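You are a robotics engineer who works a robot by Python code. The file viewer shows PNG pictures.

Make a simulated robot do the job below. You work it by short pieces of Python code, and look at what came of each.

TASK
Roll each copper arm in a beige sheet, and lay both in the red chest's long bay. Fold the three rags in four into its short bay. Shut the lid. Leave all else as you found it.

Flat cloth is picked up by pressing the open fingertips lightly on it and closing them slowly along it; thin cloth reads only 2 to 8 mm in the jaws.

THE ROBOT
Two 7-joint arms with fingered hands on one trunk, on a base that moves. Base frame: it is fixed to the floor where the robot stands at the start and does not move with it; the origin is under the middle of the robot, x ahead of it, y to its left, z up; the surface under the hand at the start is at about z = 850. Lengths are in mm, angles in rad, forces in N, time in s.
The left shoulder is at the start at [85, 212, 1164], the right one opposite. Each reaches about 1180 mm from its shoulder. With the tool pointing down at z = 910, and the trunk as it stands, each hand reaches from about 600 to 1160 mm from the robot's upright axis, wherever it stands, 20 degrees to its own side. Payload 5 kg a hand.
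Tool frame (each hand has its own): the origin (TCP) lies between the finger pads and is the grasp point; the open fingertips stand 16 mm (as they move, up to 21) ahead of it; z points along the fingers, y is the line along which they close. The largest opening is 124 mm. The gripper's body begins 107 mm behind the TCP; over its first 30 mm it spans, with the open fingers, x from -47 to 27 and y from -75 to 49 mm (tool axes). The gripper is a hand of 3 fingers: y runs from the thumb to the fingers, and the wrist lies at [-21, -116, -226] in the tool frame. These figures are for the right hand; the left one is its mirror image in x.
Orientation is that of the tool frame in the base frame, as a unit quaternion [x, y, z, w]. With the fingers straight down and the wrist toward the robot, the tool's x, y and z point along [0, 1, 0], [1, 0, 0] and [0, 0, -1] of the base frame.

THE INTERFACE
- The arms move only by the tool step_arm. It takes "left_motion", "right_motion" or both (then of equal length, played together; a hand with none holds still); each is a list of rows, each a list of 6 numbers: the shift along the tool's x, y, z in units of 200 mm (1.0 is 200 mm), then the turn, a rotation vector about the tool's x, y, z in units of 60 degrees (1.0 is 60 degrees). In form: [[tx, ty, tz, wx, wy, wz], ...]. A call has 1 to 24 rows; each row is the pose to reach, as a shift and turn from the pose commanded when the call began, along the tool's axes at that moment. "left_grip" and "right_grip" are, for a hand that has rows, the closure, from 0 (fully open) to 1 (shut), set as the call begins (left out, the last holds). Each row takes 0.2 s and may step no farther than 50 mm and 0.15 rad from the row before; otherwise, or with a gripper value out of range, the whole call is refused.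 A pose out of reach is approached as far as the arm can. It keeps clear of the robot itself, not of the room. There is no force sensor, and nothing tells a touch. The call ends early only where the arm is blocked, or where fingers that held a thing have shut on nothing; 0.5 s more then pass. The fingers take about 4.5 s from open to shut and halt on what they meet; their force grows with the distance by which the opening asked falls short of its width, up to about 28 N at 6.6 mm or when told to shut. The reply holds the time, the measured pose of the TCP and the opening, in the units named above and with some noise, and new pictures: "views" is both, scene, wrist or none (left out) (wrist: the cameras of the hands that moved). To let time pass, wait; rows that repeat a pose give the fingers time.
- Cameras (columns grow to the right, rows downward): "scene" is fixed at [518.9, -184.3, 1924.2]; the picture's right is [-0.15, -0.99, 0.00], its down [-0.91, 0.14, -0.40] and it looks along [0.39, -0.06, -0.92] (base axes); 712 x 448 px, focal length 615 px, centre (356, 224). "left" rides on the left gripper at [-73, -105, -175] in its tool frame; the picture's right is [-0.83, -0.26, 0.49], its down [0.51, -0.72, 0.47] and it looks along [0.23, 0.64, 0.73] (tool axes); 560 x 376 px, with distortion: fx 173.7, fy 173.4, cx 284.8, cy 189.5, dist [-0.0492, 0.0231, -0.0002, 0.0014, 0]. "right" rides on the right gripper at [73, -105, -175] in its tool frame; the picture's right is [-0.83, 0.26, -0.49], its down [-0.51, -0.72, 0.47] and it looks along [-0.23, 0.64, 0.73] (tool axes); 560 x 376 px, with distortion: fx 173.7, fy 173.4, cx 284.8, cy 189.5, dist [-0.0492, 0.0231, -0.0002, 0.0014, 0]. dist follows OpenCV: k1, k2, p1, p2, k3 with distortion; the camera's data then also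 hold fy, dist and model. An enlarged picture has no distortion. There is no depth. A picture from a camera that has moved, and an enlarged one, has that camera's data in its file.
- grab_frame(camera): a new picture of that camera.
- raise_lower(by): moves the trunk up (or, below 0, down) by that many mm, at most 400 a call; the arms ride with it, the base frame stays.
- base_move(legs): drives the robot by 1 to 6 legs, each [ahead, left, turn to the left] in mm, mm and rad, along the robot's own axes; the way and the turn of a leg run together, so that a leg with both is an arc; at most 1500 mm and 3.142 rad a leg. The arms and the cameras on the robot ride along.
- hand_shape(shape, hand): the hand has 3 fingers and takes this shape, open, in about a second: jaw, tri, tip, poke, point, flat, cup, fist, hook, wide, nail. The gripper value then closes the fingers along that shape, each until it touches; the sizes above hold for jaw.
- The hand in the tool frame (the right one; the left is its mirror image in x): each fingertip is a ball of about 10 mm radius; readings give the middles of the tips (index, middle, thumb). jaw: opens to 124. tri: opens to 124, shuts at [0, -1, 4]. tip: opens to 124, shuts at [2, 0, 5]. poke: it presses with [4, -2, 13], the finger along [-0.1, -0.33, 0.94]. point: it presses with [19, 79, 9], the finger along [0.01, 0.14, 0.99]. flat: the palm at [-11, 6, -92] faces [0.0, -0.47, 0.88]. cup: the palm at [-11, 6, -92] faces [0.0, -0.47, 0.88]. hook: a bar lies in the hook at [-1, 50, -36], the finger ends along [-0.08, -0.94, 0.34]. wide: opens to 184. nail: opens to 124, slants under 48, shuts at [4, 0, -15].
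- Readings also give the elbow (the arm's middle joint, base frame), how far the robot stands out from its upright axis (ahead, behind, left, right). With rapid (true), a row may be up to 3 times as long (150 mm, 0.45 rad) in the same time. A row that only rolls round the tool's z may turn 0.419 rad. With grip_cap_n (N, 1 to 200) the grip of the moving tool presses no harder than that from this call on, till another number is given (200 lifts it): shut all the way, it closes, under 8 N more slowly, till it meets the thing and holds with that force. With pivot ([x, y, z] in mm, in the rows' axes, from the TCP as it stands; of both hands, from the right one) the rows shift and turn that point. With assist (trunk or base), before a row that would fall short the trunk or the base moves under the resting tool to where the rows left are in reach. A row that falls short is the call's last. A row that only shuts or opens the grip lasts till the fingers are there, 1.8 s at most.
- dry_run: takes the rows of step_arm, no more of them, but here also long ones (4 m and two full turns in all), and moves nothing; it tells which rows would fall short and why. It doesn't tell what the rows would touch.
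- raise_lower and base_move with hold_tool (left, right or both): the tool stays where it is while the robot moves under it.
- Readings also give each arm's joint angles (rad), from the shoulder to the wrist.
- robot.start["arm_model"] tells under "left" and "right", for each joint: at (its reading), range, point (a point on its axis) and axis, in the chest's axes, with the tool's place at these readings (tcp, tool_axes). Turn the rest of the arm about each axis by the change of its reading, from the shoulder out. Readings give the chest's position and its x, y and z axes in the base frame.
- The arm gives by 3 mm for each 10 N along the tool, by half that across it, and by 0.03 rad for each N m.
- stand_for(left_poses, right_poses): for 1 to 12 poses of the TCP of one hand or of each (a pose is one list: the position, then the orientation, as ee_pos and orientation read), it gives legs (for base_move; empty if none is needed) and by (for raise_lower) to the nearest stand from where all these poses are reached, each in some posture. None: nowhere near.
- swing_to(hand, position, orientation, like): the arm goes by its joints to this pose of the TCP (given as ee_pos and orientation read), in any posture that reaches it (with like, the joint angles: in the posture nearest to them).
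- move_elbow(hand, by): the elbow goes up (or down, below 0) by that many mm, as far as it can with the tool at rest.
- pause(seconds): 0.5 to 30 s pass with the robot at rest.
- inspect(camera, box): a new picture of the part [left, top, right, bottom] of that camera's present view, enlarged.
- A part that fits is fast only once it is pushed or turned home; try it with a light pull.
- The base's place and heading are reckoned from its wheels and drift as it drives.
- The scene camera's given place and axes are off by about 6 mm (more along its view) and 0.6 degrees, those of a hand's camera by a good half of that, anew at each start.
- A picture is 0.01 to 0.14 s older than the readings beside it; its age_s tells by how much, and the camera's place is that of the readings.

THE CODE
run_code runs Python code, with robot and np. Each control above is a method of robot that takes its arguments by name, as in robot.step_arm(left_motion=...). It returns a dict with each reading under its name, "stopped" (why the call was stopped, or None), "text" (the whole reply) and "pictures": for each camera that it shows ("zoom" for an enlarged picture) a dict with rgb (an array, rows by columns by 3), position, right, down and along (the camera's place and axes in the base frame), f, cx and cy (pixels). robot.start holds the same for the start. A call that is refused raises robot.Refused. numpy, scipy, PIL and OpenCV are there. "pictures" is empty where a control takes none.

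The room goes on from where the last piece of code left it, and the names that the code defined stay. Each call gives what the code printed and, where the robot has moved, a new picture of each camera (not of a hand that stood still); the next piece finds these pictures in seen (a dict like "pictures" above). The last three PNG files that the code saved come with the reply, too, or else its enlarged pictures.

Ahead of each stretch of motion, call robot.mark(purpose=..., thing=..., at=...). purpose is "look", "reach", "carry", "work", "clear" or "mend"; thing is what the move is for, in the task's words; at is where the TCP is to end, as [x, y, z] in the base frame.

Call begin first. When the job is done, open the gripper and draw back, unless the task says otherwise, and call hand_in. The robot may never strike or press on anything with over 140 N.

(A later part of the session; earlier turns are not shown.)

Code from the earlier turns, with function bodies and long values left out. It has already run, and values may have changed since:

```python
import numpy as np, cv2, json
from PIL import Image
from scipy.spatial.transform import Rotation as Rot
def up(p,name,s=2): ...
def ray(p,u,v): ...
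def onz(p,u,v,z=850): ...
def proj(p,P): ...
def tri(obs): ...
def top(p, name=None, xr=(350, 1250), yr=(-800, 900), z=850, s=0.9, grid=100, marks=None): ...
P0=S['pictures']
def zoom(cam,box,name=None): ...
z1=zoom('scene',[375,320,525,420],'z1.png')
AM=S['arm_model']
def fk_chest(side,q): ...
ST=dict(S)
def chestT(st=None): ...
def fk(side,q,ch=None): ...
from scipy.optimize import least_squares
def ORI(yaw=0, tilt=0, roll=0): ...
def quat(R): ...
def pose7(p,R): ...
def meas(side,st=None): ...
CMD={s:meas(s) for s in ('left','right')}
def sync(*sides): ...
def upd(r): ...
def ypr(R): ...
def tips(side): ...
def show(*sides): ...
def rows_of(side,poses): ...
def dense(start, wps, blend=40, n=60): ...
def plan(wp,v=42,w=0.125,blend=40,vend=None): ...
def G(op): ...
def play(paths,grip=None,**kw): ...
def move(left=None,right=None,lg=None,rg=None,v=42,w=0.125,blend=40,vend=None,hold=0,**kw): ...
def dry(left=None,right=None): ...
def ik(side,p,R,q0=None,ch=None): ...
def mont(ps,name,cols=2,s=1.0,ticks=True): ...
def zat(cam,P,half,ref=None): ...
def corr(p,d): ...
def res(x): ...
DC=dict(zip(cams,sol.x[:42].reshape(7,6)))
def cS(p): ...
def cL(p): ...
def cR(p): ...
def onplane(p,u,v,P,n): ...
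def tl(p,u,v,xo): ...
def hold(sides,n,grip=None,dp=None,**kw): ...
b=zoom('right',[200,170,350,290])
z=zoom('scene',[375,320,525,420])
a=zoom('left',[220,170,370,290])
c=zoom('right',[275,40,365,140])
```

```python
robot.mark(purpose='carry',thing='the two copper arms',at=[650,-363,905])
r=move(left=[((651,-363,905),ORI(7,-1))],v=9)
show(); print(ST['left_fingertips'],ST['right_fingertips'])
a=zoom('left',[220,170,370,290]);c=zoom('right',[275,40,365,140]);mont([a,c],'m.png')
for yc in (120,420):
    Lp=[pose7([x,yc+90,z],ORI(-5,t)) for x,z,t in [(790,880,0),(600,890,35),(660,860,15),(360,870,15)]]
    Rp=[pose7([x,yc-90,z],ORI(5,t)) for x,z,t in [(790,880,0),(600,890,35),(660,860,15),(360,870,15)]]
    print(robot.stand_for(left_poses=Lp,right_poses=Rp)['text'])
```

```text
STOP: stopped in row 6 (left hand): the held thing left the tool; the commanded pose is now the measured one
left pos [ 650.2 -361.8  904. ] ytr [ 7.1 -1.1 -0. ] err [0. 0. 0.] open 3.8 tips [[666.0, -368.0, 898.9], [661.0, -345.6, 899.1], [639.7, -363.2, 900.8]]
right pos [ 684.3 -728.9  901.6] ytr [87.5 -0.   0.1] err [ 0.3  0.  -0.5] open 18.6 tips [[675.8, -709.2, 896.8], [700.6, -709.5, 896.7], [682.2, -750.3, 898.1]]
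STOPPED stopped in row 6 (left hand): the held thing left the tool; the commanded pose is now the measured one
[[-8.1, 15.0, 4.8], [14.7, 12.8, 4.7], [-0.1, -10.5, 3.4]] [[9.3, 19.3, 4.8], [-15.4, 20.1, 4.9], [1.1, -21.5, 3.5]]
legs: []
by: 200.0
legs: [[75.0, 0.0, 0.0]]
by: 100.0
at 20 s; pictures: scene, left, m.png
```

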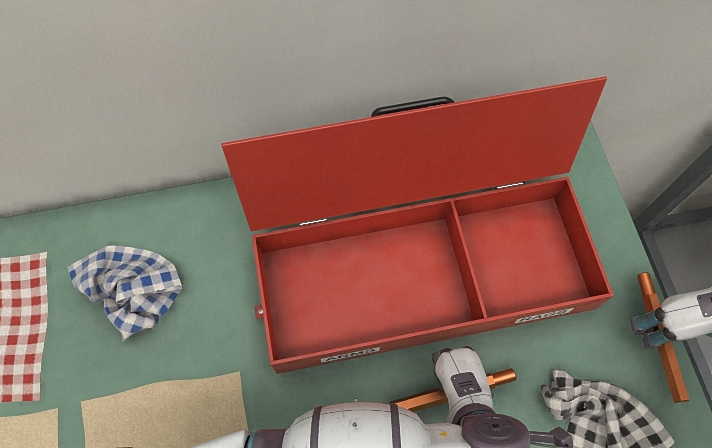

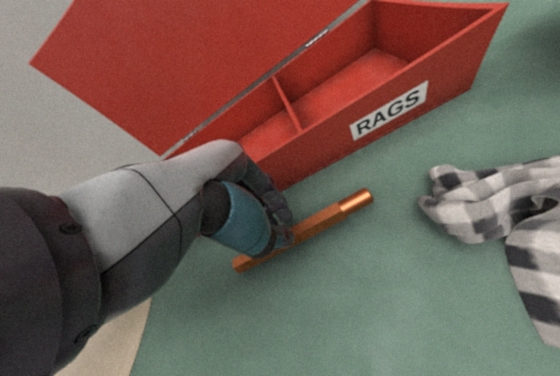

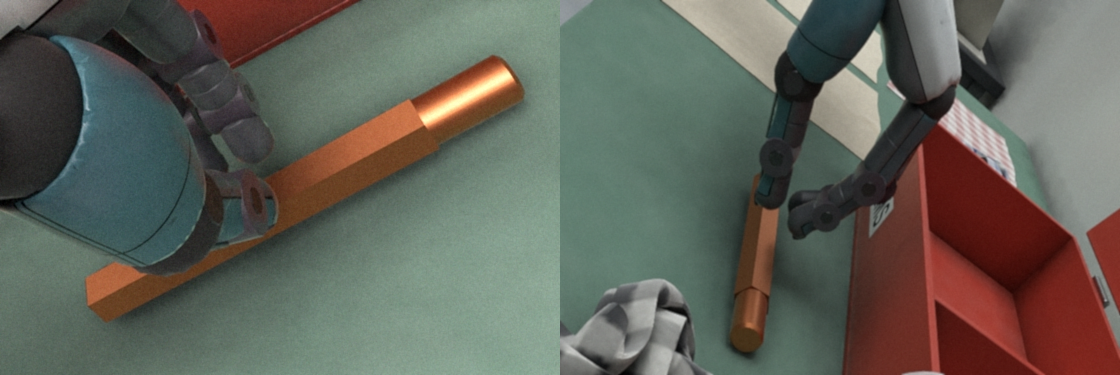

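```python
b=zoom('right',[200,170,350,290]); z=zoom('scene',[375,330,525,430]); b2=zoom('scene',[600,260,712,410])
mont([b,z,b2,a],'m.png')
print(ST['text'])
```

```text
time_s: 20.1
left_ee_pos: [650.2, -361.8, 904.0]
left_orientation: [0.662, 0.75, -0.007, -0.006]
left_opening: 3.8
left_shape: jaw
left_fingertips: [[-8.1, 15.0, 4.8], [14.7, 12.8, 4.7], [-0.1, -10.5, 3.4]]
left_joint angles: [2.026, -0.185, -1.539, 1.494, 0.843, -1.737, 1.731]
left_elbow: [546.3, 88.9, 1117.1]
right_ee_pos: [684.3, -728.9, 901.6]
right_orientation: [0.022, 1.0, 0.0, -0.001]
right_opening: 18.6
right_shape: jaw
right_fingertips: [[9.3, 19.3, 4.8], [-15.4, 20.1, 4.9], [1.1, -21.5, 3.5]]
right_joint angles: [-0.723, 2.047, 0.82, 0.742, 2.615, -1.628, -2.033]
right_elbow: [325.0, -624.8, 1210.2]
left joints allow a turn about the tool's z of: [3.142, -0.873]
trunk travel left (down, up): [-358.0, 205.0]
robot x, y, heading: [2.9, 1.6, -0.007]
stands out: [760.0, 280.0, 290.0, 910.0]
chest position: [68.6, -0.7, 1175.5]
chest axes: [[0.8465, 0.0004, -0.5324], [-0.0001, 1.0, 0.0007], [0.5324, -0.0005, 0.8465]]
stopped in row 6 (left hand): the held thing left the tool; the commanded pose is now the measured one
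at 20 s; pictures: m.png
```

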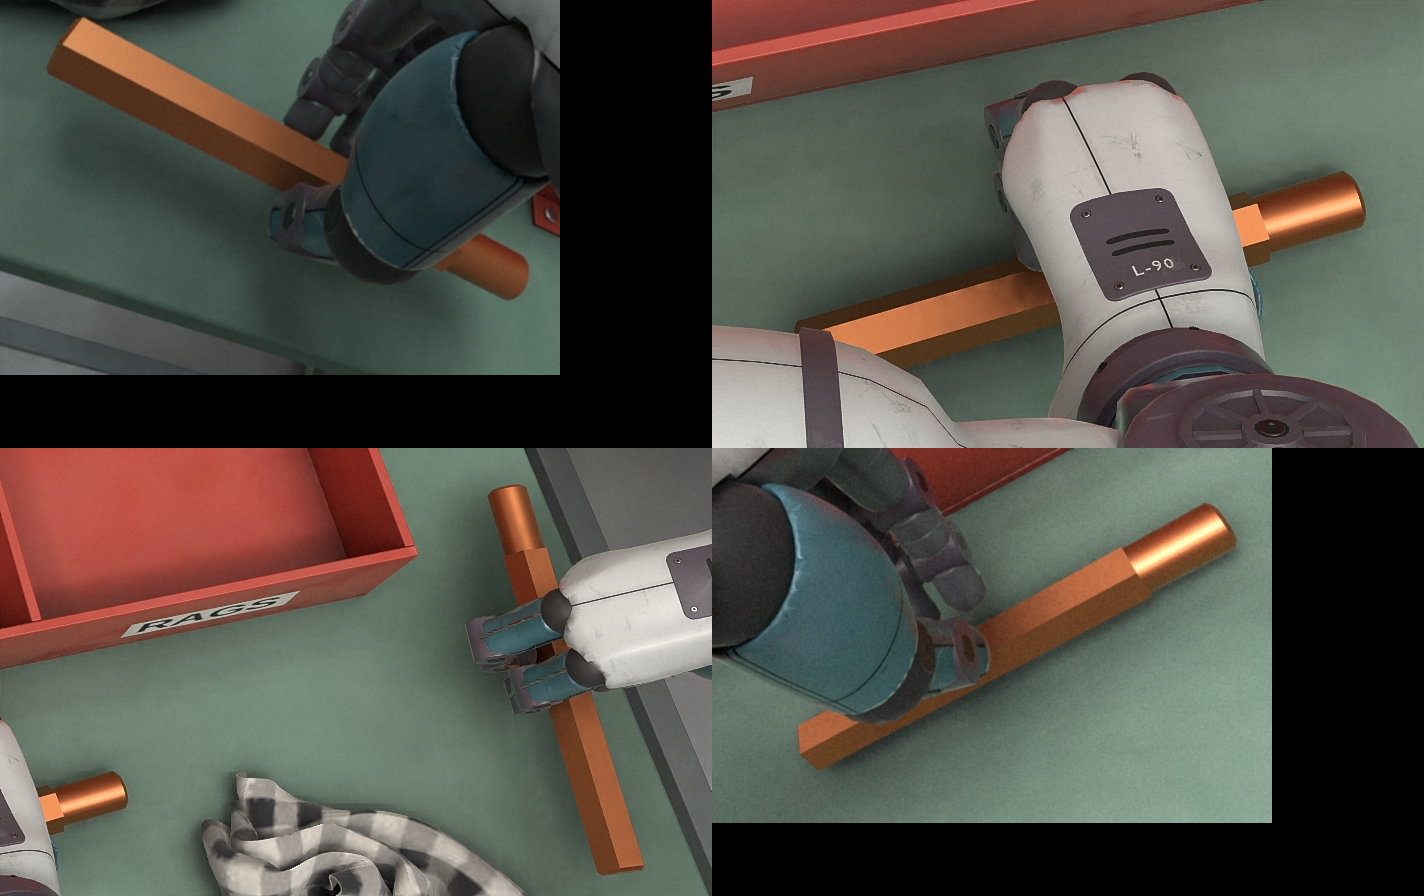

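```python
f=onz(cS(z),544,204,872.4); n=onz(cS(z),556,238,872.4); e=onz(cS(z),150,323,872.4)
print(f,n,e, onz(corr(a,DC['L']+DC['L1']),412,99,872.4), onz(corr(a,DC['L']+DC['L1']),87,280,872.4))
sh=(f+n)/2; d=(e-f);d/=np.linalg.norm(d); c1=sh+73*d; yaw1=np.degrees(np.arctan2(-d[0],d[1])); print(c1,yaw1)
```

```text
[ 666.767 -434.225  872.4  ] [ 653.882 -435.802  872.4  ] [ 644.993 -280.182  872.4  ] [ 666.311 -435.554  872.4  ] [ 642.441 -258.627  872.4  ]
[ 650.108 -362.732  872.4  ] 8.045137433678759
at 20 s; pictures: none, as the robot has not moved
```

```python
robot.mark(purpose='mend',thing='the two copper arms',at=[650.6,-362.6,867])
CMD['right']=(np.array([684.3,-728.9,902.1]),CMD['right'][1])
r=move(left=[((650.6,-362.6,897),ORI(7.7,2))],right=[((684,-729,871),ORI(87.7,1.5))],lg=G(42),v=8,hold=1)
r=move(left=[((650.6,-362.6,867),ORI(7.7,2))],right=[((684,-729.2,867),ORI(87.7,1.5))],rg=G(32),v=10)
show(); print(ST['left_fingertips'],ST['right_fingertips'])
r=hold(['left','right'],7,{'left':1,'right':1})
show(); print(ST['left_fingertips'],ST['right_fingertips'])
a0=zoom('left',[220,170,370,290]);b0=zoom('right',[200,170,350,290]);c=zoom('right',[275,40,365,140]);mont([a0,b0,c],'m.png')
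```

```text
left pos [ 650.6 -362.5  867.3] ytr [ 7.5  1.9 -0.3] err [0.  0.1 0.3] open 41.6 tips [[682.3, -366.2, 862.8], [679.6, -343.2, 863.2], [618.5, -366.6, 862.4]]
right pos [ 683.1 -727.9  869.1] ytr [87.5  1.1  0. ] err [-0.9  1.3  2.1] open 32.1 tips [[675.3, -700.9, 863.8], [699.7, -701.8, 864.5], [682.2, -754.3, 865.3]]
[[-7.8, 30.8, 5.6], [15.4, 31.1, 5.1], [0.2, -32.5, 3.8]] [[9.0, 26.5, 5.8], [-15.4, 26.7, 5.1], [-0.3, -26.5, 3.3]]
left pos [ 650.6 -362.6  867.1] ytr [ 7.5  2.  -0.2] err [0.  0.  0.1] open 22.1 tips [[676.5, -368.2, 862.2], [672.0, -342.7, 863.3], [633.2, -365.6, 864.3]]
right pos [ 682.8 -728.2  868.7] ytr [87.5  1.3  0. ] err [-1.2  1.   1.7] open 21.3 tips [[674.8, -708.8, 864.4], [699.0, -708.9, 864.8], [682.1, -749.9, 865.5]]
[[-8.9, 24.8, 5.8], [16.9, 23.7, 4.6], [-0.7, -17.7, 2.2]] [[8.8, 18.9, 4.7], [-15.3, 19.9, 4.3], [-0.3, -21.8, 2.7]]
at 27 s; pictures: scene, right, left, m.png
```

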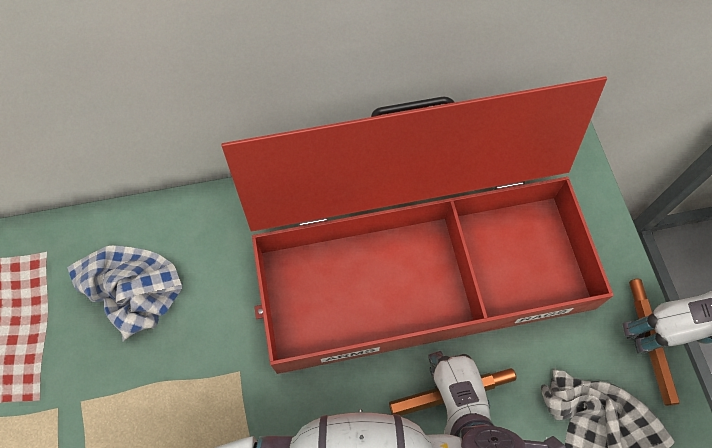

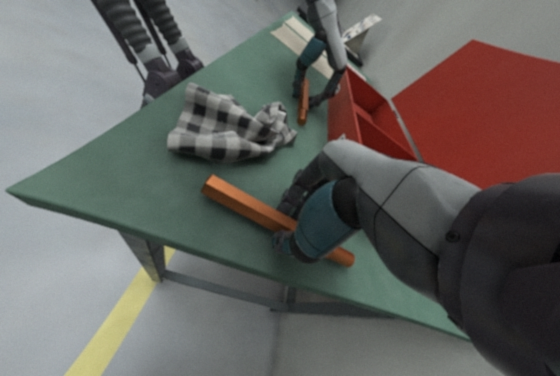

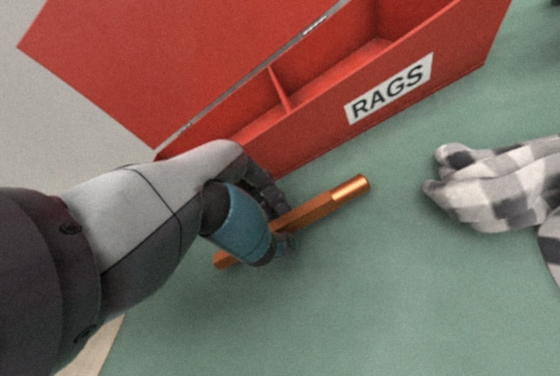

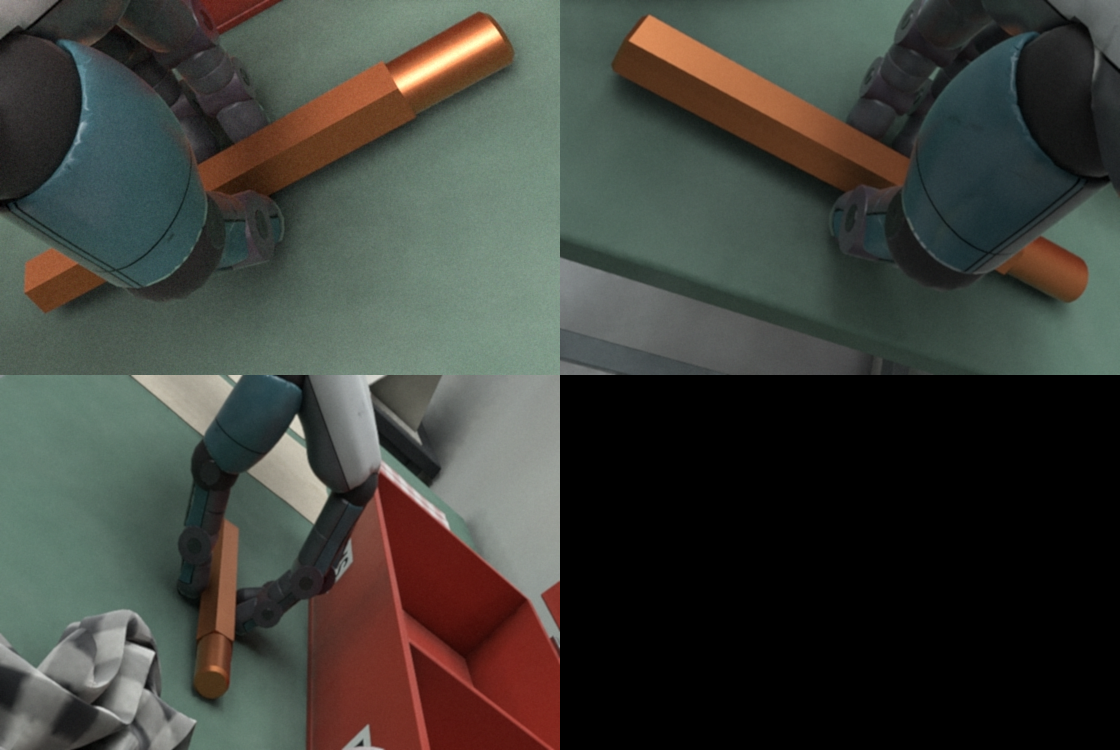

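```python
robot.mark(purpose='carry',thing='the two copper arms',at=[650,-362,890])
r=move(left=[((650.6,-362.6,890),ORI(7.7,2))],right=[((683,-728.2,890),ORI(87.7,1.5))],v=6)
show(); print(ST['left_fingertips'],ST['right_fingertips'])
a1=zoom('left',[220,170,370,290]);b1=zoom('right',[200,170,350,290]);mont([a0,b0,a1,b1],'m.png')
```

```text
left pos [ 650.1 -362.7  889.6] ytr [ 7.5  1.9 -0.2] err [-0.5 -0.1 -0.4] open 18.6 tips [[672.6, -369.0, 884.9], [669.9, -343.7, 885.5], [634.2, -365.1, 886.0]]
right pos [ 682.6 -727.1  890.1] ytr [87.5  1.4  0.1] err [-0.4  1.1  0.1] open 21.1 tips [[674.6, -707.7, 885.9], [700.0, -707.1, 885.5], [681.9, -748.8, 886.9]]
[[-9.2, 21.3, 5.4], [16.3, 22.0, 4.8], [-0.3, -16.2, 3.1]] [[8.8, 18.9, 4.7], [-16.5, 20.6, 5.1], [-0.3, -21.8, 2.7]]
at 29 s; pictures: scene, right, left, m.png
```

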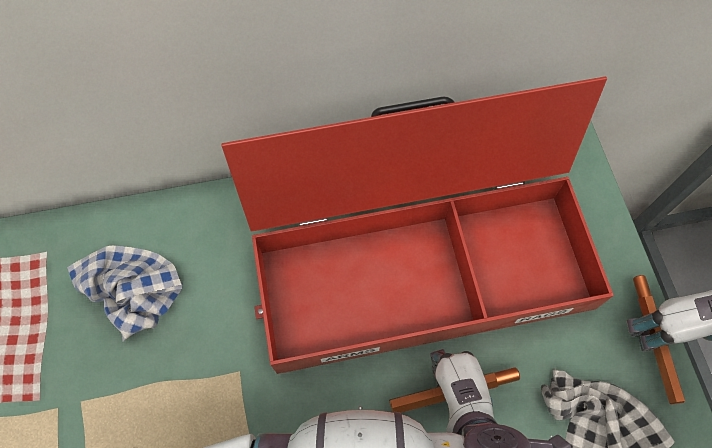

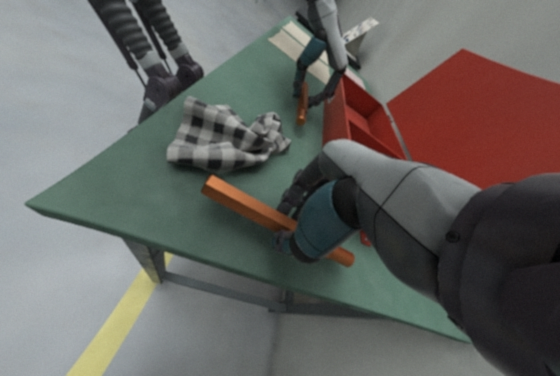

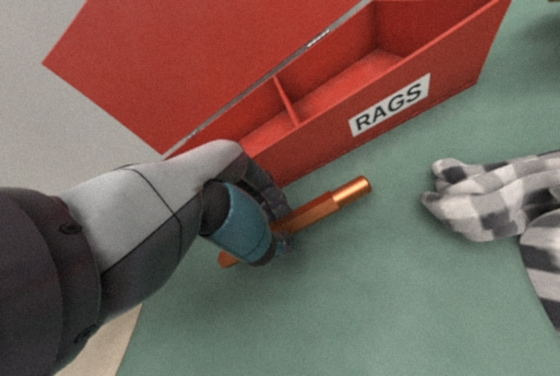

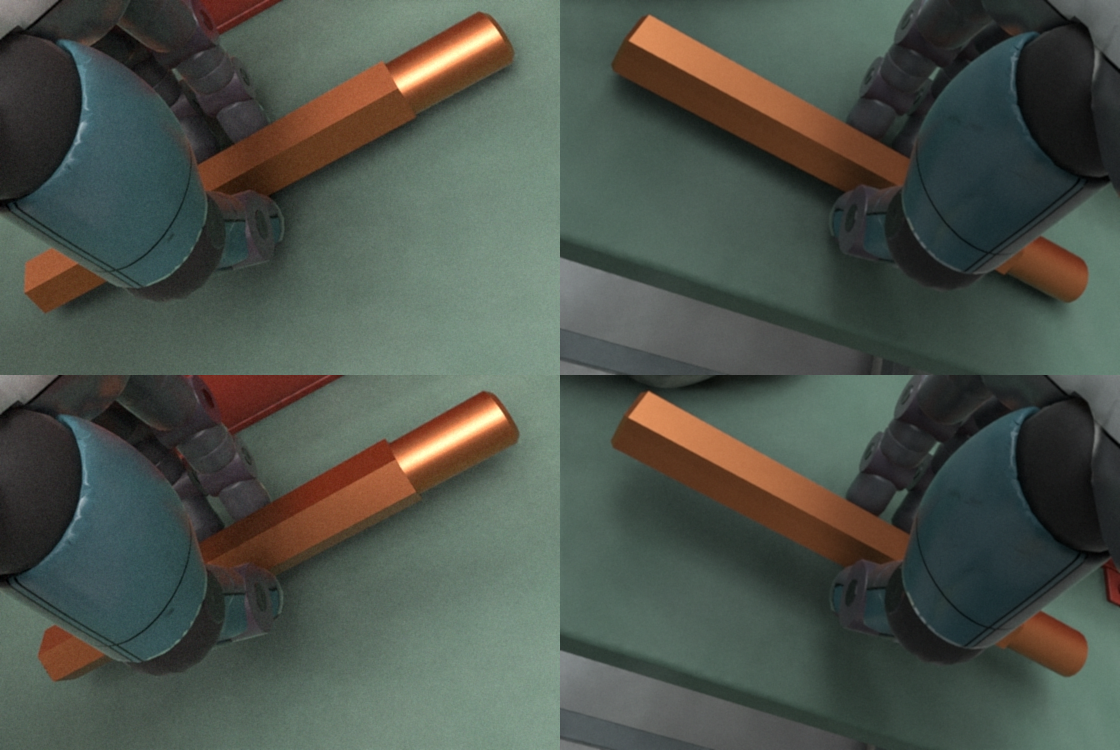

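```python
pl=corr(P0['left'],DC['L']+DC['L0'])
print('B far left',onz(pl,408/2,640/2,851.5),'B far right',onz(pl,540/2,578/2,851.5),'red near left',onz(pl,398/2,630/2,851.5),onz(pl,519/2,573/2,851.5))
WL=[((640,-330,905),ORI(7,2)),((620,-130,910),ORI(6,2)),((598,428,892),ORI(2.7,2))]
WR=[((672,-722,930),ORI(72,1.5)),((625,-560,935),ORI(25,1.5)),((616,121,892),ORI(2.7,1.5))]
pa=plan({'left':WL,'right':WR},v=46,w=0.135,blend=60); print(len(pa['left']))
dry(left=pa['left'][1::2],right=pa['right'][1::2]);
```

```text
B far left [710.909 573.893 851.5  ] B far right [717.632 298.903 851.5  ] red near left [731.906 599.188 851.5  ] [736.407 334.043 851.5  ]
25
right hand would fall short: row 11, 12 (row 11: joint 2 at its end (1 is at the shoulder); short by 6.0 mm and 0.0 rad; the last pose is in reach with the trunk moved by 100.0 mm; with assist the robot looks for a place from which the rows are in reach)
left fingertips at the last pose, as now bent (base frame): [[621.0, 406.0, 888.0], [621.0, 431.0, 888.0], [582.0, 413.0, 888.0]]
right fingertips at the last pose, as now bent (base frame): [[635.0, 114.0, 889.0], [638.0, 90.0, 889.0], [595.0, 103.0, 890.0]]
at 29 s; pictures: scene
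```

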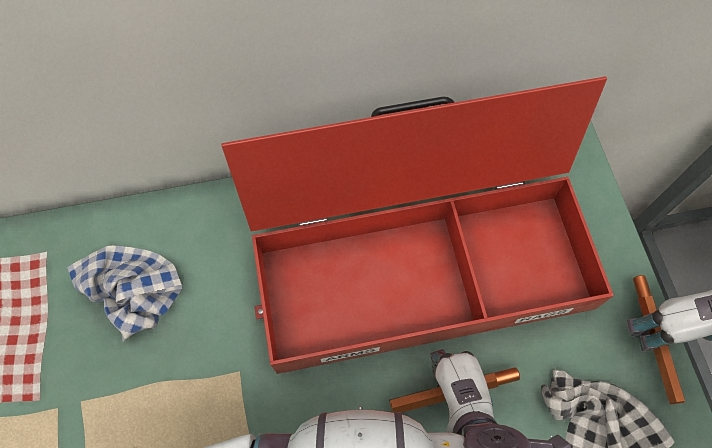

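```python
def margin(side,q):
    lo,hi=np.array(AM[side]['range']).T; return np.minimum(q-lo,hi-q)
qL0=np.array([1.0,0.9,-0.3,1.8,1.3,-1.2,0.5]); qR0=np.array([1.0,0.9,-0.3,1.8,1.3,-1.2,0.5])
def ikbest(side,p,R,ch=None,n=6,seed=0):
    lo,hi=np.array(AM[side]['range']).T; mid=(lo+hi)/2; rng=np.random.default_rng(seed); best=None
    for k in range(n):
        q0=qL0+rng.normal(0,.6,7)*(k>0)
        def f(q):
            pp,RR,_,_=fk(side,q,ch); return np.r_[pp-p,300*Rot.from_matrix(R.T@RR).as_rotvec(),3*((q-mid)/(hi-lo)*2)**3]
        r=least_squares(f,np.clip(q0,lo+.05,hi-.05),bounds=(lo+.01,hi-.01),max_nfev=40)
        if best is None or r.cost<best.cost: best=r
    return best.x,np.linalg.norm(best.fun[:6])
for bx,by in [(-130,270),(-200,270)]:
    off=np.array([bx,by,0]); Lp=[];Rp=[]
    for yc in (117,428):
        for x,z_,t in [(790,880,0),(640,890,30),(650,815,15),(370,840,15)]:
            Lp.append(pose7(np.array([x,yc+90,z_])-off,ORI(0,t)));Rp.append(pose7(np.array([x,yc-90,z_])-off,ORI(5,t)))
    print(bx,by,robot.stand_for(left_poses=Lp,right_poses=Rp)['text'])
    for s_,PP in (('left',Lp),('right',Rp)):
        for P in PP:
            q,e=ikbest(s_,np.array(P[:3]),Rot.from_quat(P[3:]).as_matrix(),n=2)
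            print(s_,np.round(P[:3]),round(e,1),q.round(2),margin(s_,q).min().round(2),fk(s_,q)[2][3].round())
```

```text
-130 270 legs: [[150.0, 0.0, 0.0]]
by: 200.0
left [920. -63. 880.] 0.0 [ 1.95  0.3  -1.41  1.35  0.81 -1.31  1.09] 0.7 [ 547.  318. 1085.]
left [770. -63. 890.] 0.0 [ 1.18  0.22 -0.83  2.02 -0.26 -1.48  0.84] 0.5 [379. 290. 794.]
left [780. -63. 815.] 0.1 [ 1.56  0.42 -1.26  1.87  0.22 -1.5   1.26] 0.5 [472. 374. 933.]
left [500. -63. 840.] 0.1 [ 0.62 -0.03 -0.81  2.46 -0.6  -1.77  0.46] 0.05 [138. 172. 690.]
left [920. 248. 880.] 0.0 [ 1.81  0.76 -1.2   1.5   0.91 -1.19  0.73] 0.82 [ 440.  517. 1061.]
left [770. 248. 890.] 0.0 [ 1.19  1.   -0.78  2.17  0.17 -1.09  1.09] 0.34 [271. 600. 956.]
left [780. 248. 815.] 0.0 [ 1.4   1.   -1.04  2.02  0.42 -1.11  1.07] 0.49 [311. 596. 988.]
left [500. 248. 840.] 66.9 [ 0.44  0.63  0.02  2.5   0.42 -1.43  0.48] 0.01 [ 74. 492. 777.]
right [ 920. -243.  880.] 0.0 [ 1.77  0.75 -1.13  1.49  0.93 -1.18  0.62] 0.82 [ 439. -515. 1047.]
right [ 770. -243.  890.] 0.0 [ 1.19  1.02 -0.77  2.16  0.23 -1.    1.03] 0.35 [ 266. -607.  960.]
right [ 780. -243.  815.] 0.0 [ 1.38  1.   -1.01  2.01  0.47 -1.04  0.97] 0.5 [ 306. -599.  985.]
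right [ 500. -243.  840.] 62.6 [ 0.42  0.86 -0.05  2.5   0.51 -1.26  0.62] 0.01 [  76. -575.  851.]
right [920.  68. 880.] 0.0 [ 1.93  0.3  -1.38  1.35  0.82 -1.27  0.99] 0.7 [ 545. -320. 1078.]
right [770.  68. 890.] 0.0 [ 1.24  0.29 -0.89  2.03 -0.16 -1.43  0.88] 0.49 [ 395. -324.  815.]
right [780.  68. 815.] 0.0 [ 1.56  0.43 -1.25  1.88  0.24 -1.43  1.2 ] 0.58 [ 469. -381.  931.]
right [500.  68. 840.] 0.1 [ 0.7   0.06 -0.85  2.47 -0.48 -1.79  0.52] 0.05 [ 175. -213.  694.]
-200 270 legs: [[225.0, 0.0, 0.0]]
by: 200.0
left [990. -63. 880.] 0.0 [ 1.94  0.19 -1.33  1.06  0.81 -1.23  0.91] 0.59 [ 555.  265. 1081.]
left [840. -63. 890.] 0.0 [ 1.37  0.3  -0.95  1.85 -0.13 -1.4   1.  ] 0.6 [438. 322. 860.]
left [850. -63. 815.] 0.0 [ 1.62  0.38 -1.26  1.69  0.27 -1.38  1.22] 0.63 [491. 356. 953.]
left [570. -63. 840.] 0.0 [ 0.77  0.01 -0.74  2.34 -0.45 -1.76  0.52] 0.17 [210. 192. 703.]
left [990. 248. 880.] 0.0 [ 1.78  0.6  -1.06  1.23  0.86 -1.19  0.55] 0.82 [ 478.  457. 1040.]
left [840. 248. 890.] 0.0 [ 1.29  0.91 -0.81  1.99  0.21 -1.03  1.02] 0.52 [314. 572. 948.]
left [850. 248. 815.] 0.0 [ 1.46  0.89 -1.03  1.83  0.47 -1.06  0.97] 0.68 [350. 564. 978.]
left [570. 248. 840.] 10.1 [ 1.08  1.26 -0.87  2.5   0.32 -1.24  1.26] 0.01 [ 192.  658. 1028.]
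right [ 990. -243.  880.] 0.0 [ 1.8   0.61 -1.1   1.22  0.94 -1.14  0.47] 0.86 [ 479. -462. 1048.]
right [ 840. -243.  890.] 0.0 [ 1.28  0.92 -0.8   1.98  0.28 -0.94  0.94] 0.53 [ 309. -579.  950.]
right [ 850. -243.  815.] 0.0 [ 1.44  0.9  -1.    1.82  0.52 -1.    0.86] 0.69 [ 347. -567.  974.]
right [ 570. -243.  840.] 6.9 [ 1.01  1.27 -0.79  2.5   0.35 -1.17  1.17] 0.01 [ 182. -662. 1025.]
right [990.  68. 880.] 0.0 [ 1.93  0.19 -1.31  1.06  0.83 -1.19  0.82] 0.59 [ 555. -267. 1077.]
right [840.  68. 890.] 0.0 [ 1.44  0.36 -1.03  1.85 -0.04 -1.33  1.04] 0.66 [ 451. -352.  886.]
right [850.  68. 815.] 0.0 [ 1.62  0.39 -1.25  1.69  0.3  -1.31  1.15] 0.7 [ 489. -363.  952.]
right [570.  68. 840.] 0.0 [ 0.8   0.06 -0.75  2.35 -0.35 -1.74  0.53] 0.16 [ 227. -218.  707.]
at 29 s; pictures: scene
```

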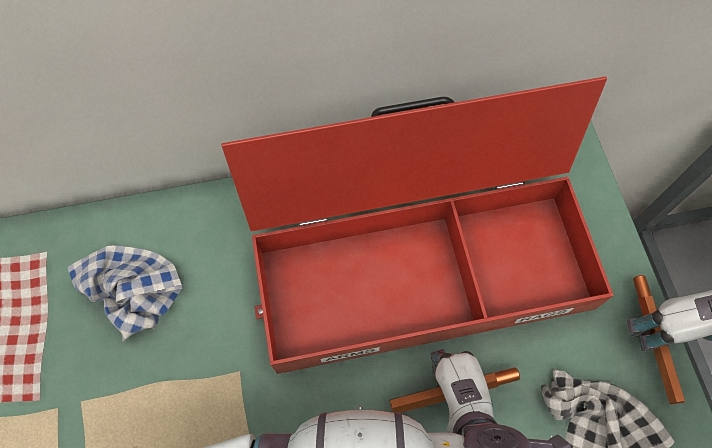

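```python
robot.mark(purpose='carry',thing='the two copper arms',at=[616,121,895])
WL=[((642,-335,903),ORI(7,2)),((640,-200,910),ORI(6,2)),((668,158,905),ORI(2.7,2))]
WR=[((672,-722,930),ORI(72,1.5)),((625,-560,935),ORI(25,1.5)),((645,-150,905),ORI(2.7,1.5))]
r=move(left=WL,right=WR,v=46,w=0.135,blend=60)
show(); print(ST['left_fingertips'],ST['right_fingertips'])
a2=zoom('left',[220,170,370,290]);b2=zoom('right',[200,170,350,290]);mont([a1,b1,a2,b2],'m.png')
```

```text
left pos [668.4 158.6 904.7] ytr [ 2.8  1.9 -0. ] err [ 0.4  0.6 -0.3] open 18.6 tips [[690.3, 150.4, 900.0], [689.9, 174.5, 899.9], [652.3, 157.5, 901.1]]
right pos [ 645.1 -149.2  905.2] ytr [2.8 1.6 0.3] err [0.1 0.8 0.2] open 20.5 tips [[663.7, -139.4, 901.1], [666.6, -164.6, 900.6], [623.6, -150.8, 902.0]]
[[-9.2, 21.3, 5.4], [14.9, 22.1, 5.5], [-0.3, -16.2, 3.1]] [[8.8, 18.9, 4.7], [-16.5, 20.6, 5.1], [-0.5, -21.6, 2.6]]
at 35 s; pictures: scene, right, left, m.png
```

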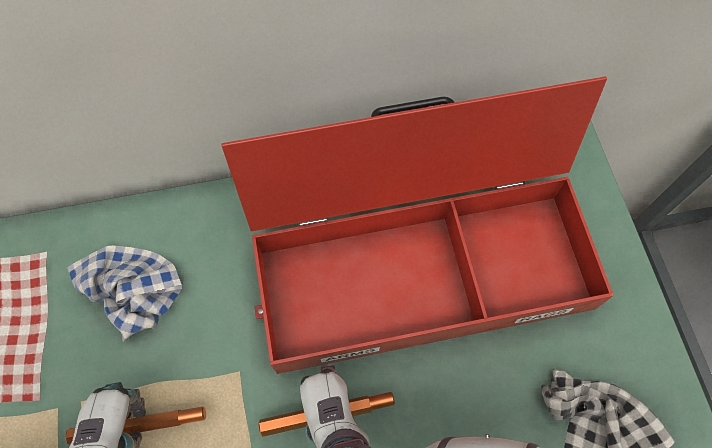

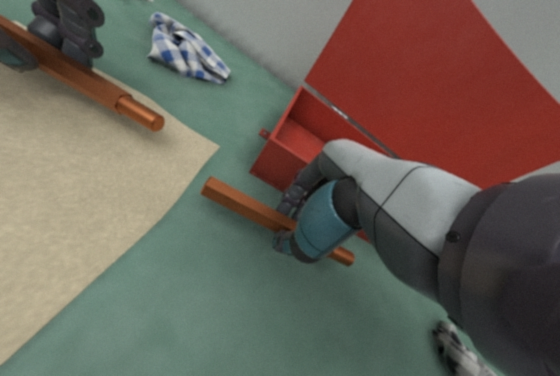

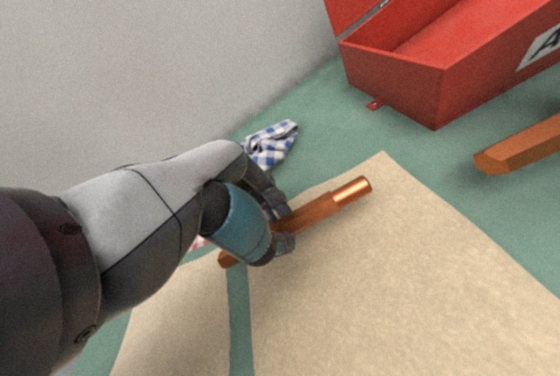

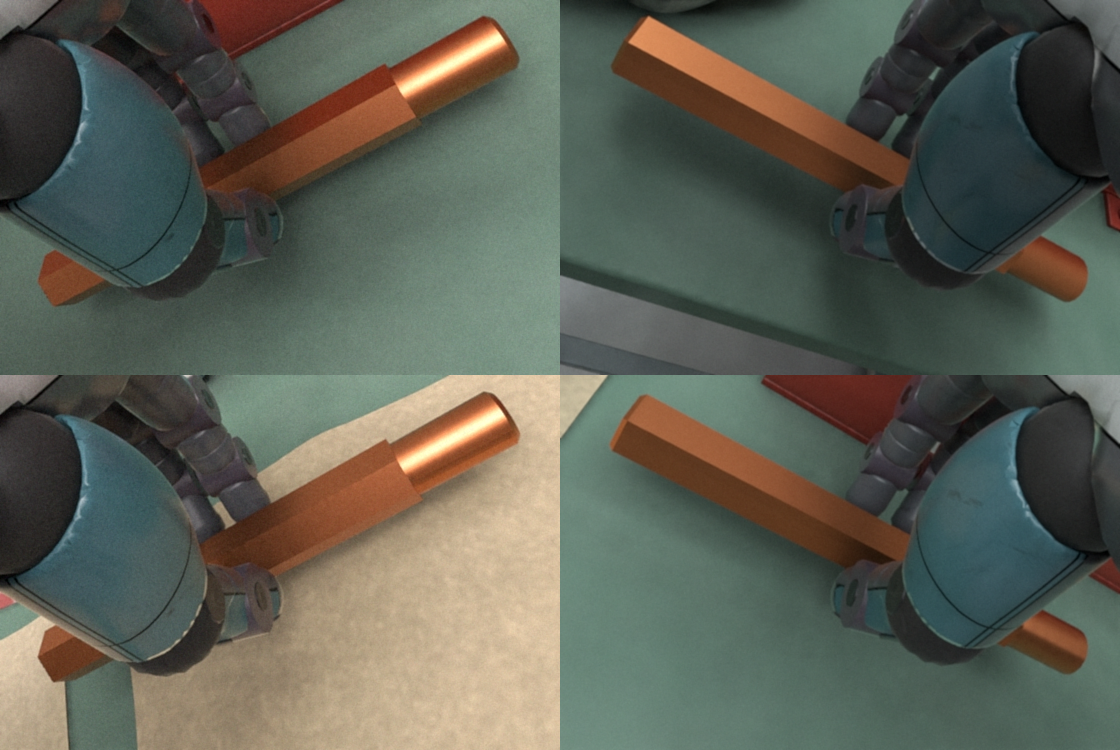

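```python
r=upd(robot.base_move(legs=[[-120,270,0]])); print(r['text']); sync()
pL=robot.grab_frame(camera='left')['pictures']['left']; pR=robot.grab_frame(camera='right')['pictures']['right']; pS=r['pictures']['scene']
print(pS['position'])
t1=top(cL(pL),None,xr=(350,1050),yr=(-150,750),s=.8,z=851.5);t2=top(cR(pR),None,xr=(350,1050),yr=(-150,750),s=.8,z=851.5)
mont([t1,t2],'m.png')
```

```text
time_s: 37.7
left_ee_pos: [552.4, 435.2, 904.5]
left_orientation: [0.691, 0.723, 0.012, 0.012]
left_opening: 18.6
left_shape: jaw
left_fingertips: [[-9.2, 21.3, 5.4], [15.2, 22.7, 4.3], [-1.5, -17.5, 3.8]]
left_joint angles: [2.039, 0.974, -1.555, 2.255, 0.822, -1.407, 1.391]
left_elbow: [267.1, 865.0, 1135.9]
right_ee_pos: [528.6, 127.3, 905.1]
right_orientation: [0.69, 0.724, 0.008, 0.009]
right_opening: 19.7
right_shape: jaw
right_fingertips: [[7.5, 19.1, 4.9], [-16.5, 20.6, 5.1], [-0.5, -21.6, 2.6]]
right_joint angles: [-0.527, 2.262, 0.923, 2.302, 0.888, -1.079, 1.593]
right_elbow: [267.0, -285.1, 1295.9]
trunk travel left (down, up): [-357.0, 206.0]
robot x, y, heading: [-112.4, 280.6, -0.005]
stands out: [740.0, 280.0, 660.0, 650.0]
chest position: [-46.9, 277.5, 1174.5]
chest axes: [[0.8456, -0.0013, -0.5338], [0.0019, 1.0, 0.0005], [0.5338, -0.0014, 0.8456]]
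[ 518.9 -184.3 1924.2]
at 38 s; pictures: scene, right, left, m.png
```

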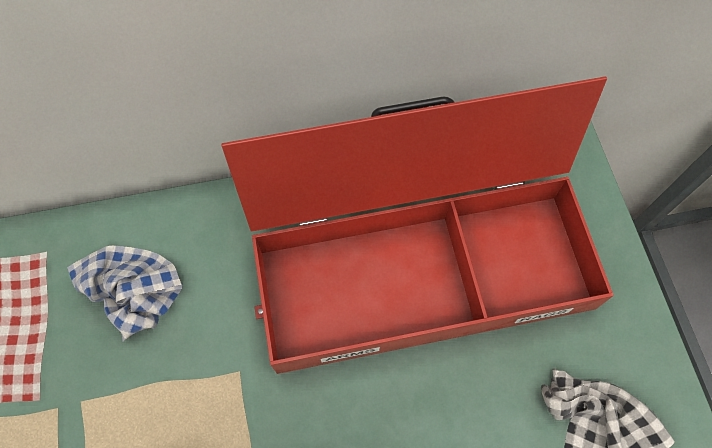

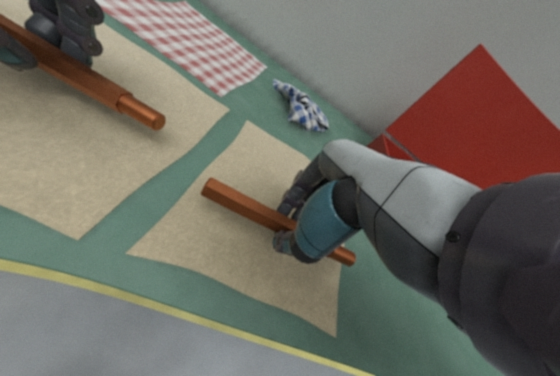

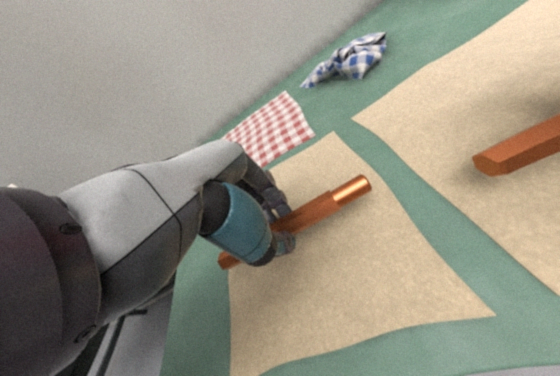

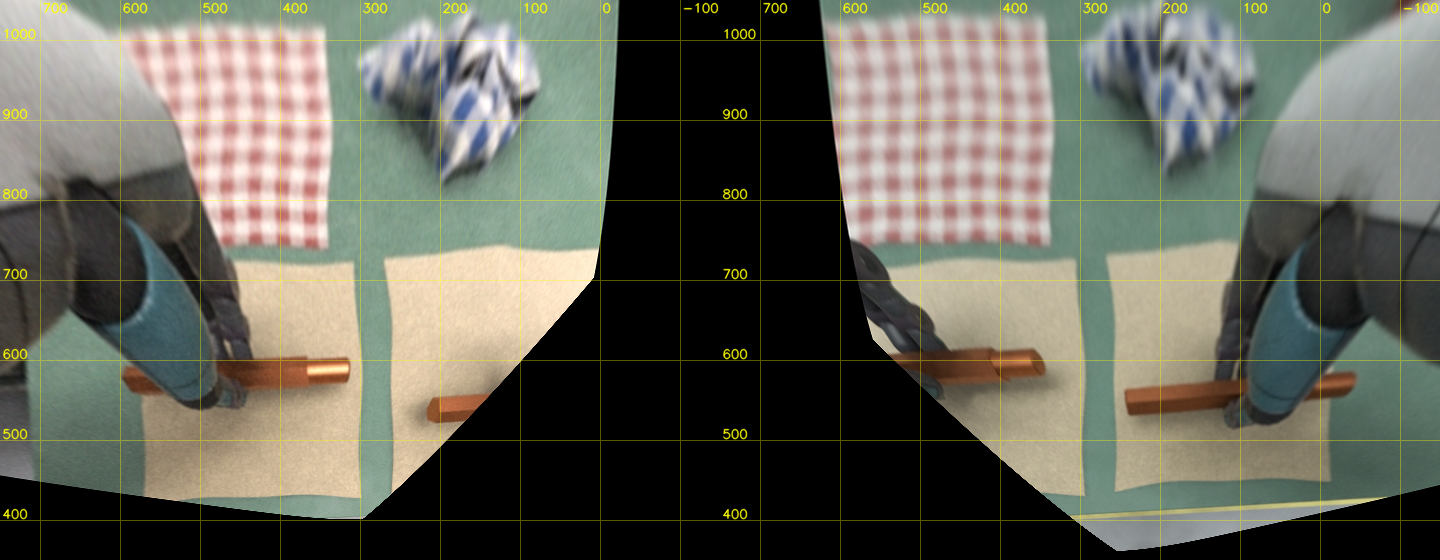

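```python
robot.mark(purpose='carry',thing='the two copper arms, onto the beige sheets',at=[619,128.5,872])
r=move(left=[((597,439,890),ORI(2.7,2)),((597,439,872.5),ORI(2.7,2))],right=[((619,128.5,890),ORI(2.0,1.5)),((619,128.5,872.5),ORI(2.0,1.5))],v=22,blend=12)
show()
robot.mark(purpose='clear',thing='the two copper arms',at=[619,128.5,915])
r=hold(['left','right'],3,{'left':G(46),'right':G(46)})
show()
r=move(left=[((597,439,915),ORI(2.7,2))],right=[((619,128.5,915),ORI(2.0,1.5))],v=20)
def tops(xr,yr,s=.8,z=851.5,name='m.png',scene=False,marks=None):
    global pL,pR,pS
    pL=robot.grab_frame(camera='left')['pictures']['left']; pR=robot.grab_frame(camera='right')['pictures']['right']; pS=robot.grab_frame(camera='scene')['pictures']['scene']
    ts=[top(cL(pL),None,xr=xr,yr=yr,s=s,z=z,marks=marks,grid=50),top(cR(pR),None,xr=xr,yr=yr,s=s,z=z,marks=marks,grid=50)]
    if scene: ts.append(top(cSo(pS),None,xr=xr,yr=yr,s=s,z=z,marks=marks,grid=50))
    mont(ts,name,cols=len(ts) if ts[0].shape[1]*len(ts)<1700 else 2)
OFF=np.array([3.,9,0])
def cSo(p):
    q=cS(p); q['position']=q['position']+OFF; return q
tops((380,800),(-60,640),s=1.1)
```

```text
left pos [596.2 440.  874.1] ytr [2.6 2.  0. ] err [-0.8  1.   1.6] open 18.6 tips [[618.1, 431.8, 869.5], [616.7, 455.5, 871.7], [578.9, 437.7, 869.7]]
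right pos [618.7 129.4 873. ] ytr [1.8 1.4 0.2] err [-0.3  0.9  0.5] open 19.7 tips [[637.7, 137.5, 868.6], [639.9, 113.6, 868.3], [597.2, 128.2, 869.9]]
left pos [596.9 438.  872.3] ytr [ 2.6  1.9 -0. ] err [-0.1 -1.  -0.2] open 45.6 tips [[630.5, 429.7, 868.8], [629.2, 455.5, 868.2], [563.1, 436.2, 867.5]]
right pos [618.8 128.3 872.8] ytr [1.8 1.4 0.2] err [-0.2 -0.2  0.3] open 44.8 tips [[651.5, 137.1, 868.9], [652.4, 113.9, 869.1], [586.4, 127.7, 869.5]]
at 43 s; pictures: scene, right, left, m.png
```

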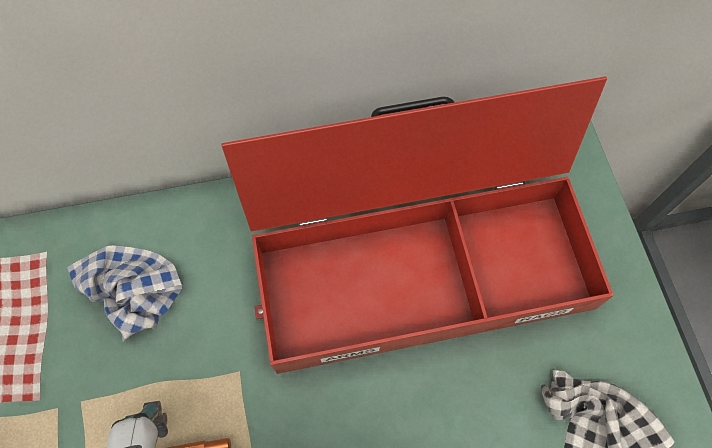

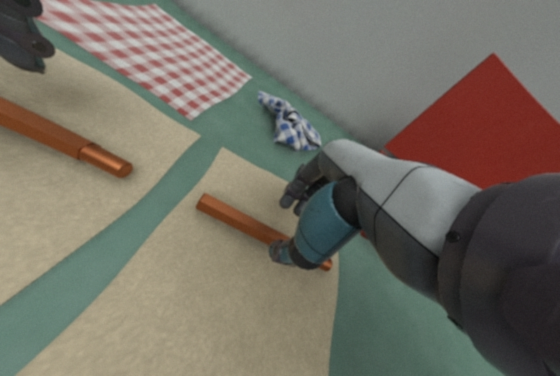

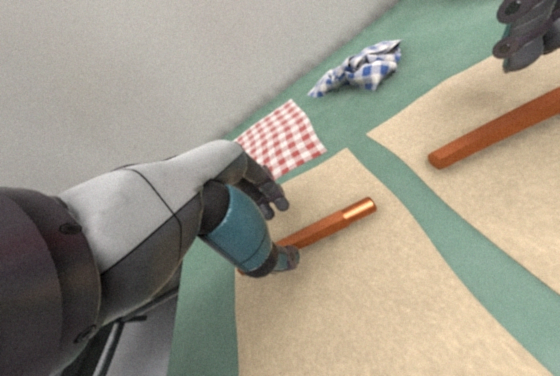

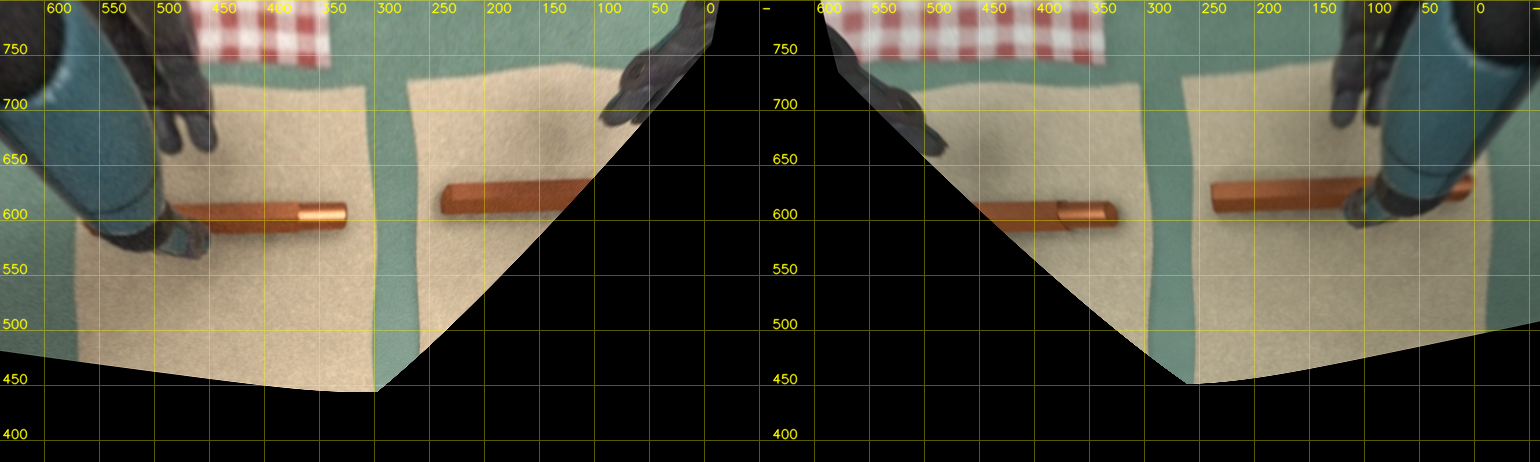

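```python
robot.mark(purpose='reach',thing='the first beige sheet, far edge',at=[698,125,880])
r=upd(robot.raise_lower(by=130,hold_tool='both')); print(r['stopped'],r['chest position'],r['chest axes']); show(); sync()
r=move(left=[((640,330,918),ORI(-3,2)),((694,215,884),ORI(-8,2))],right=[((660,80,912),ORI(8,2)),((700,35,884),ORI(12,2))],lg=G(45),rg=G(45),v=40)
show(); print(ST['left_elbow'],ST['right_elbow'])
tops((550,800),(-60,310),s=2,scene=True,marks=list(tips('left'))+list(tips('right')))
```

```text
None [-80.4, 278.3, 1305.7] [[0.9312, -0.0016, -0.3645], [0.0017, 1.0, 0.0], [0.3645, -0.0007, 0.9312]]
left pos [596.5 438.6 913.7] ytr [2.5 1.9 0.1] err [-0.5 -0.4 -1.3] open 45.6 tips [[630.1, 430.3, 910.2], [628.8, 456.0, 909.7], [562.7, 436.8, 908.9]]
right pos [618.5 128.5 914.5] ytr [1.8 1.4 0.1] err [-0.5  0.  -0.5] open 44.8 tips [[651.2, 137.3, 910.6], [652.1, 114.0, 910.9], [586.1, 127.9, 911.2]]
left pos [694.9 214.8 886.5] ytr [-7.5  2.   0.1] err [ 0.9 -0.2  2.5] open 44.8 tips [[725.8, 201.6, 882.8], [729.8, 226.3, 882.5], [661.3, 218.9, 881.7]]
right pos [700.5  35.3 885.9] ytr [11.9  2.3 -0.1] err [0.5 0.3 1.9] open 45.6 tips [[730.5, 49.6, 882.8], [734.2, 26.3, 882.6], [666.8, 28.1, 882.1]]
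[384.0, 641.2, 1201.0] [306.1, -233.0, 1372.1]
at 48 s; pictures: scene, right, left, m.png
```

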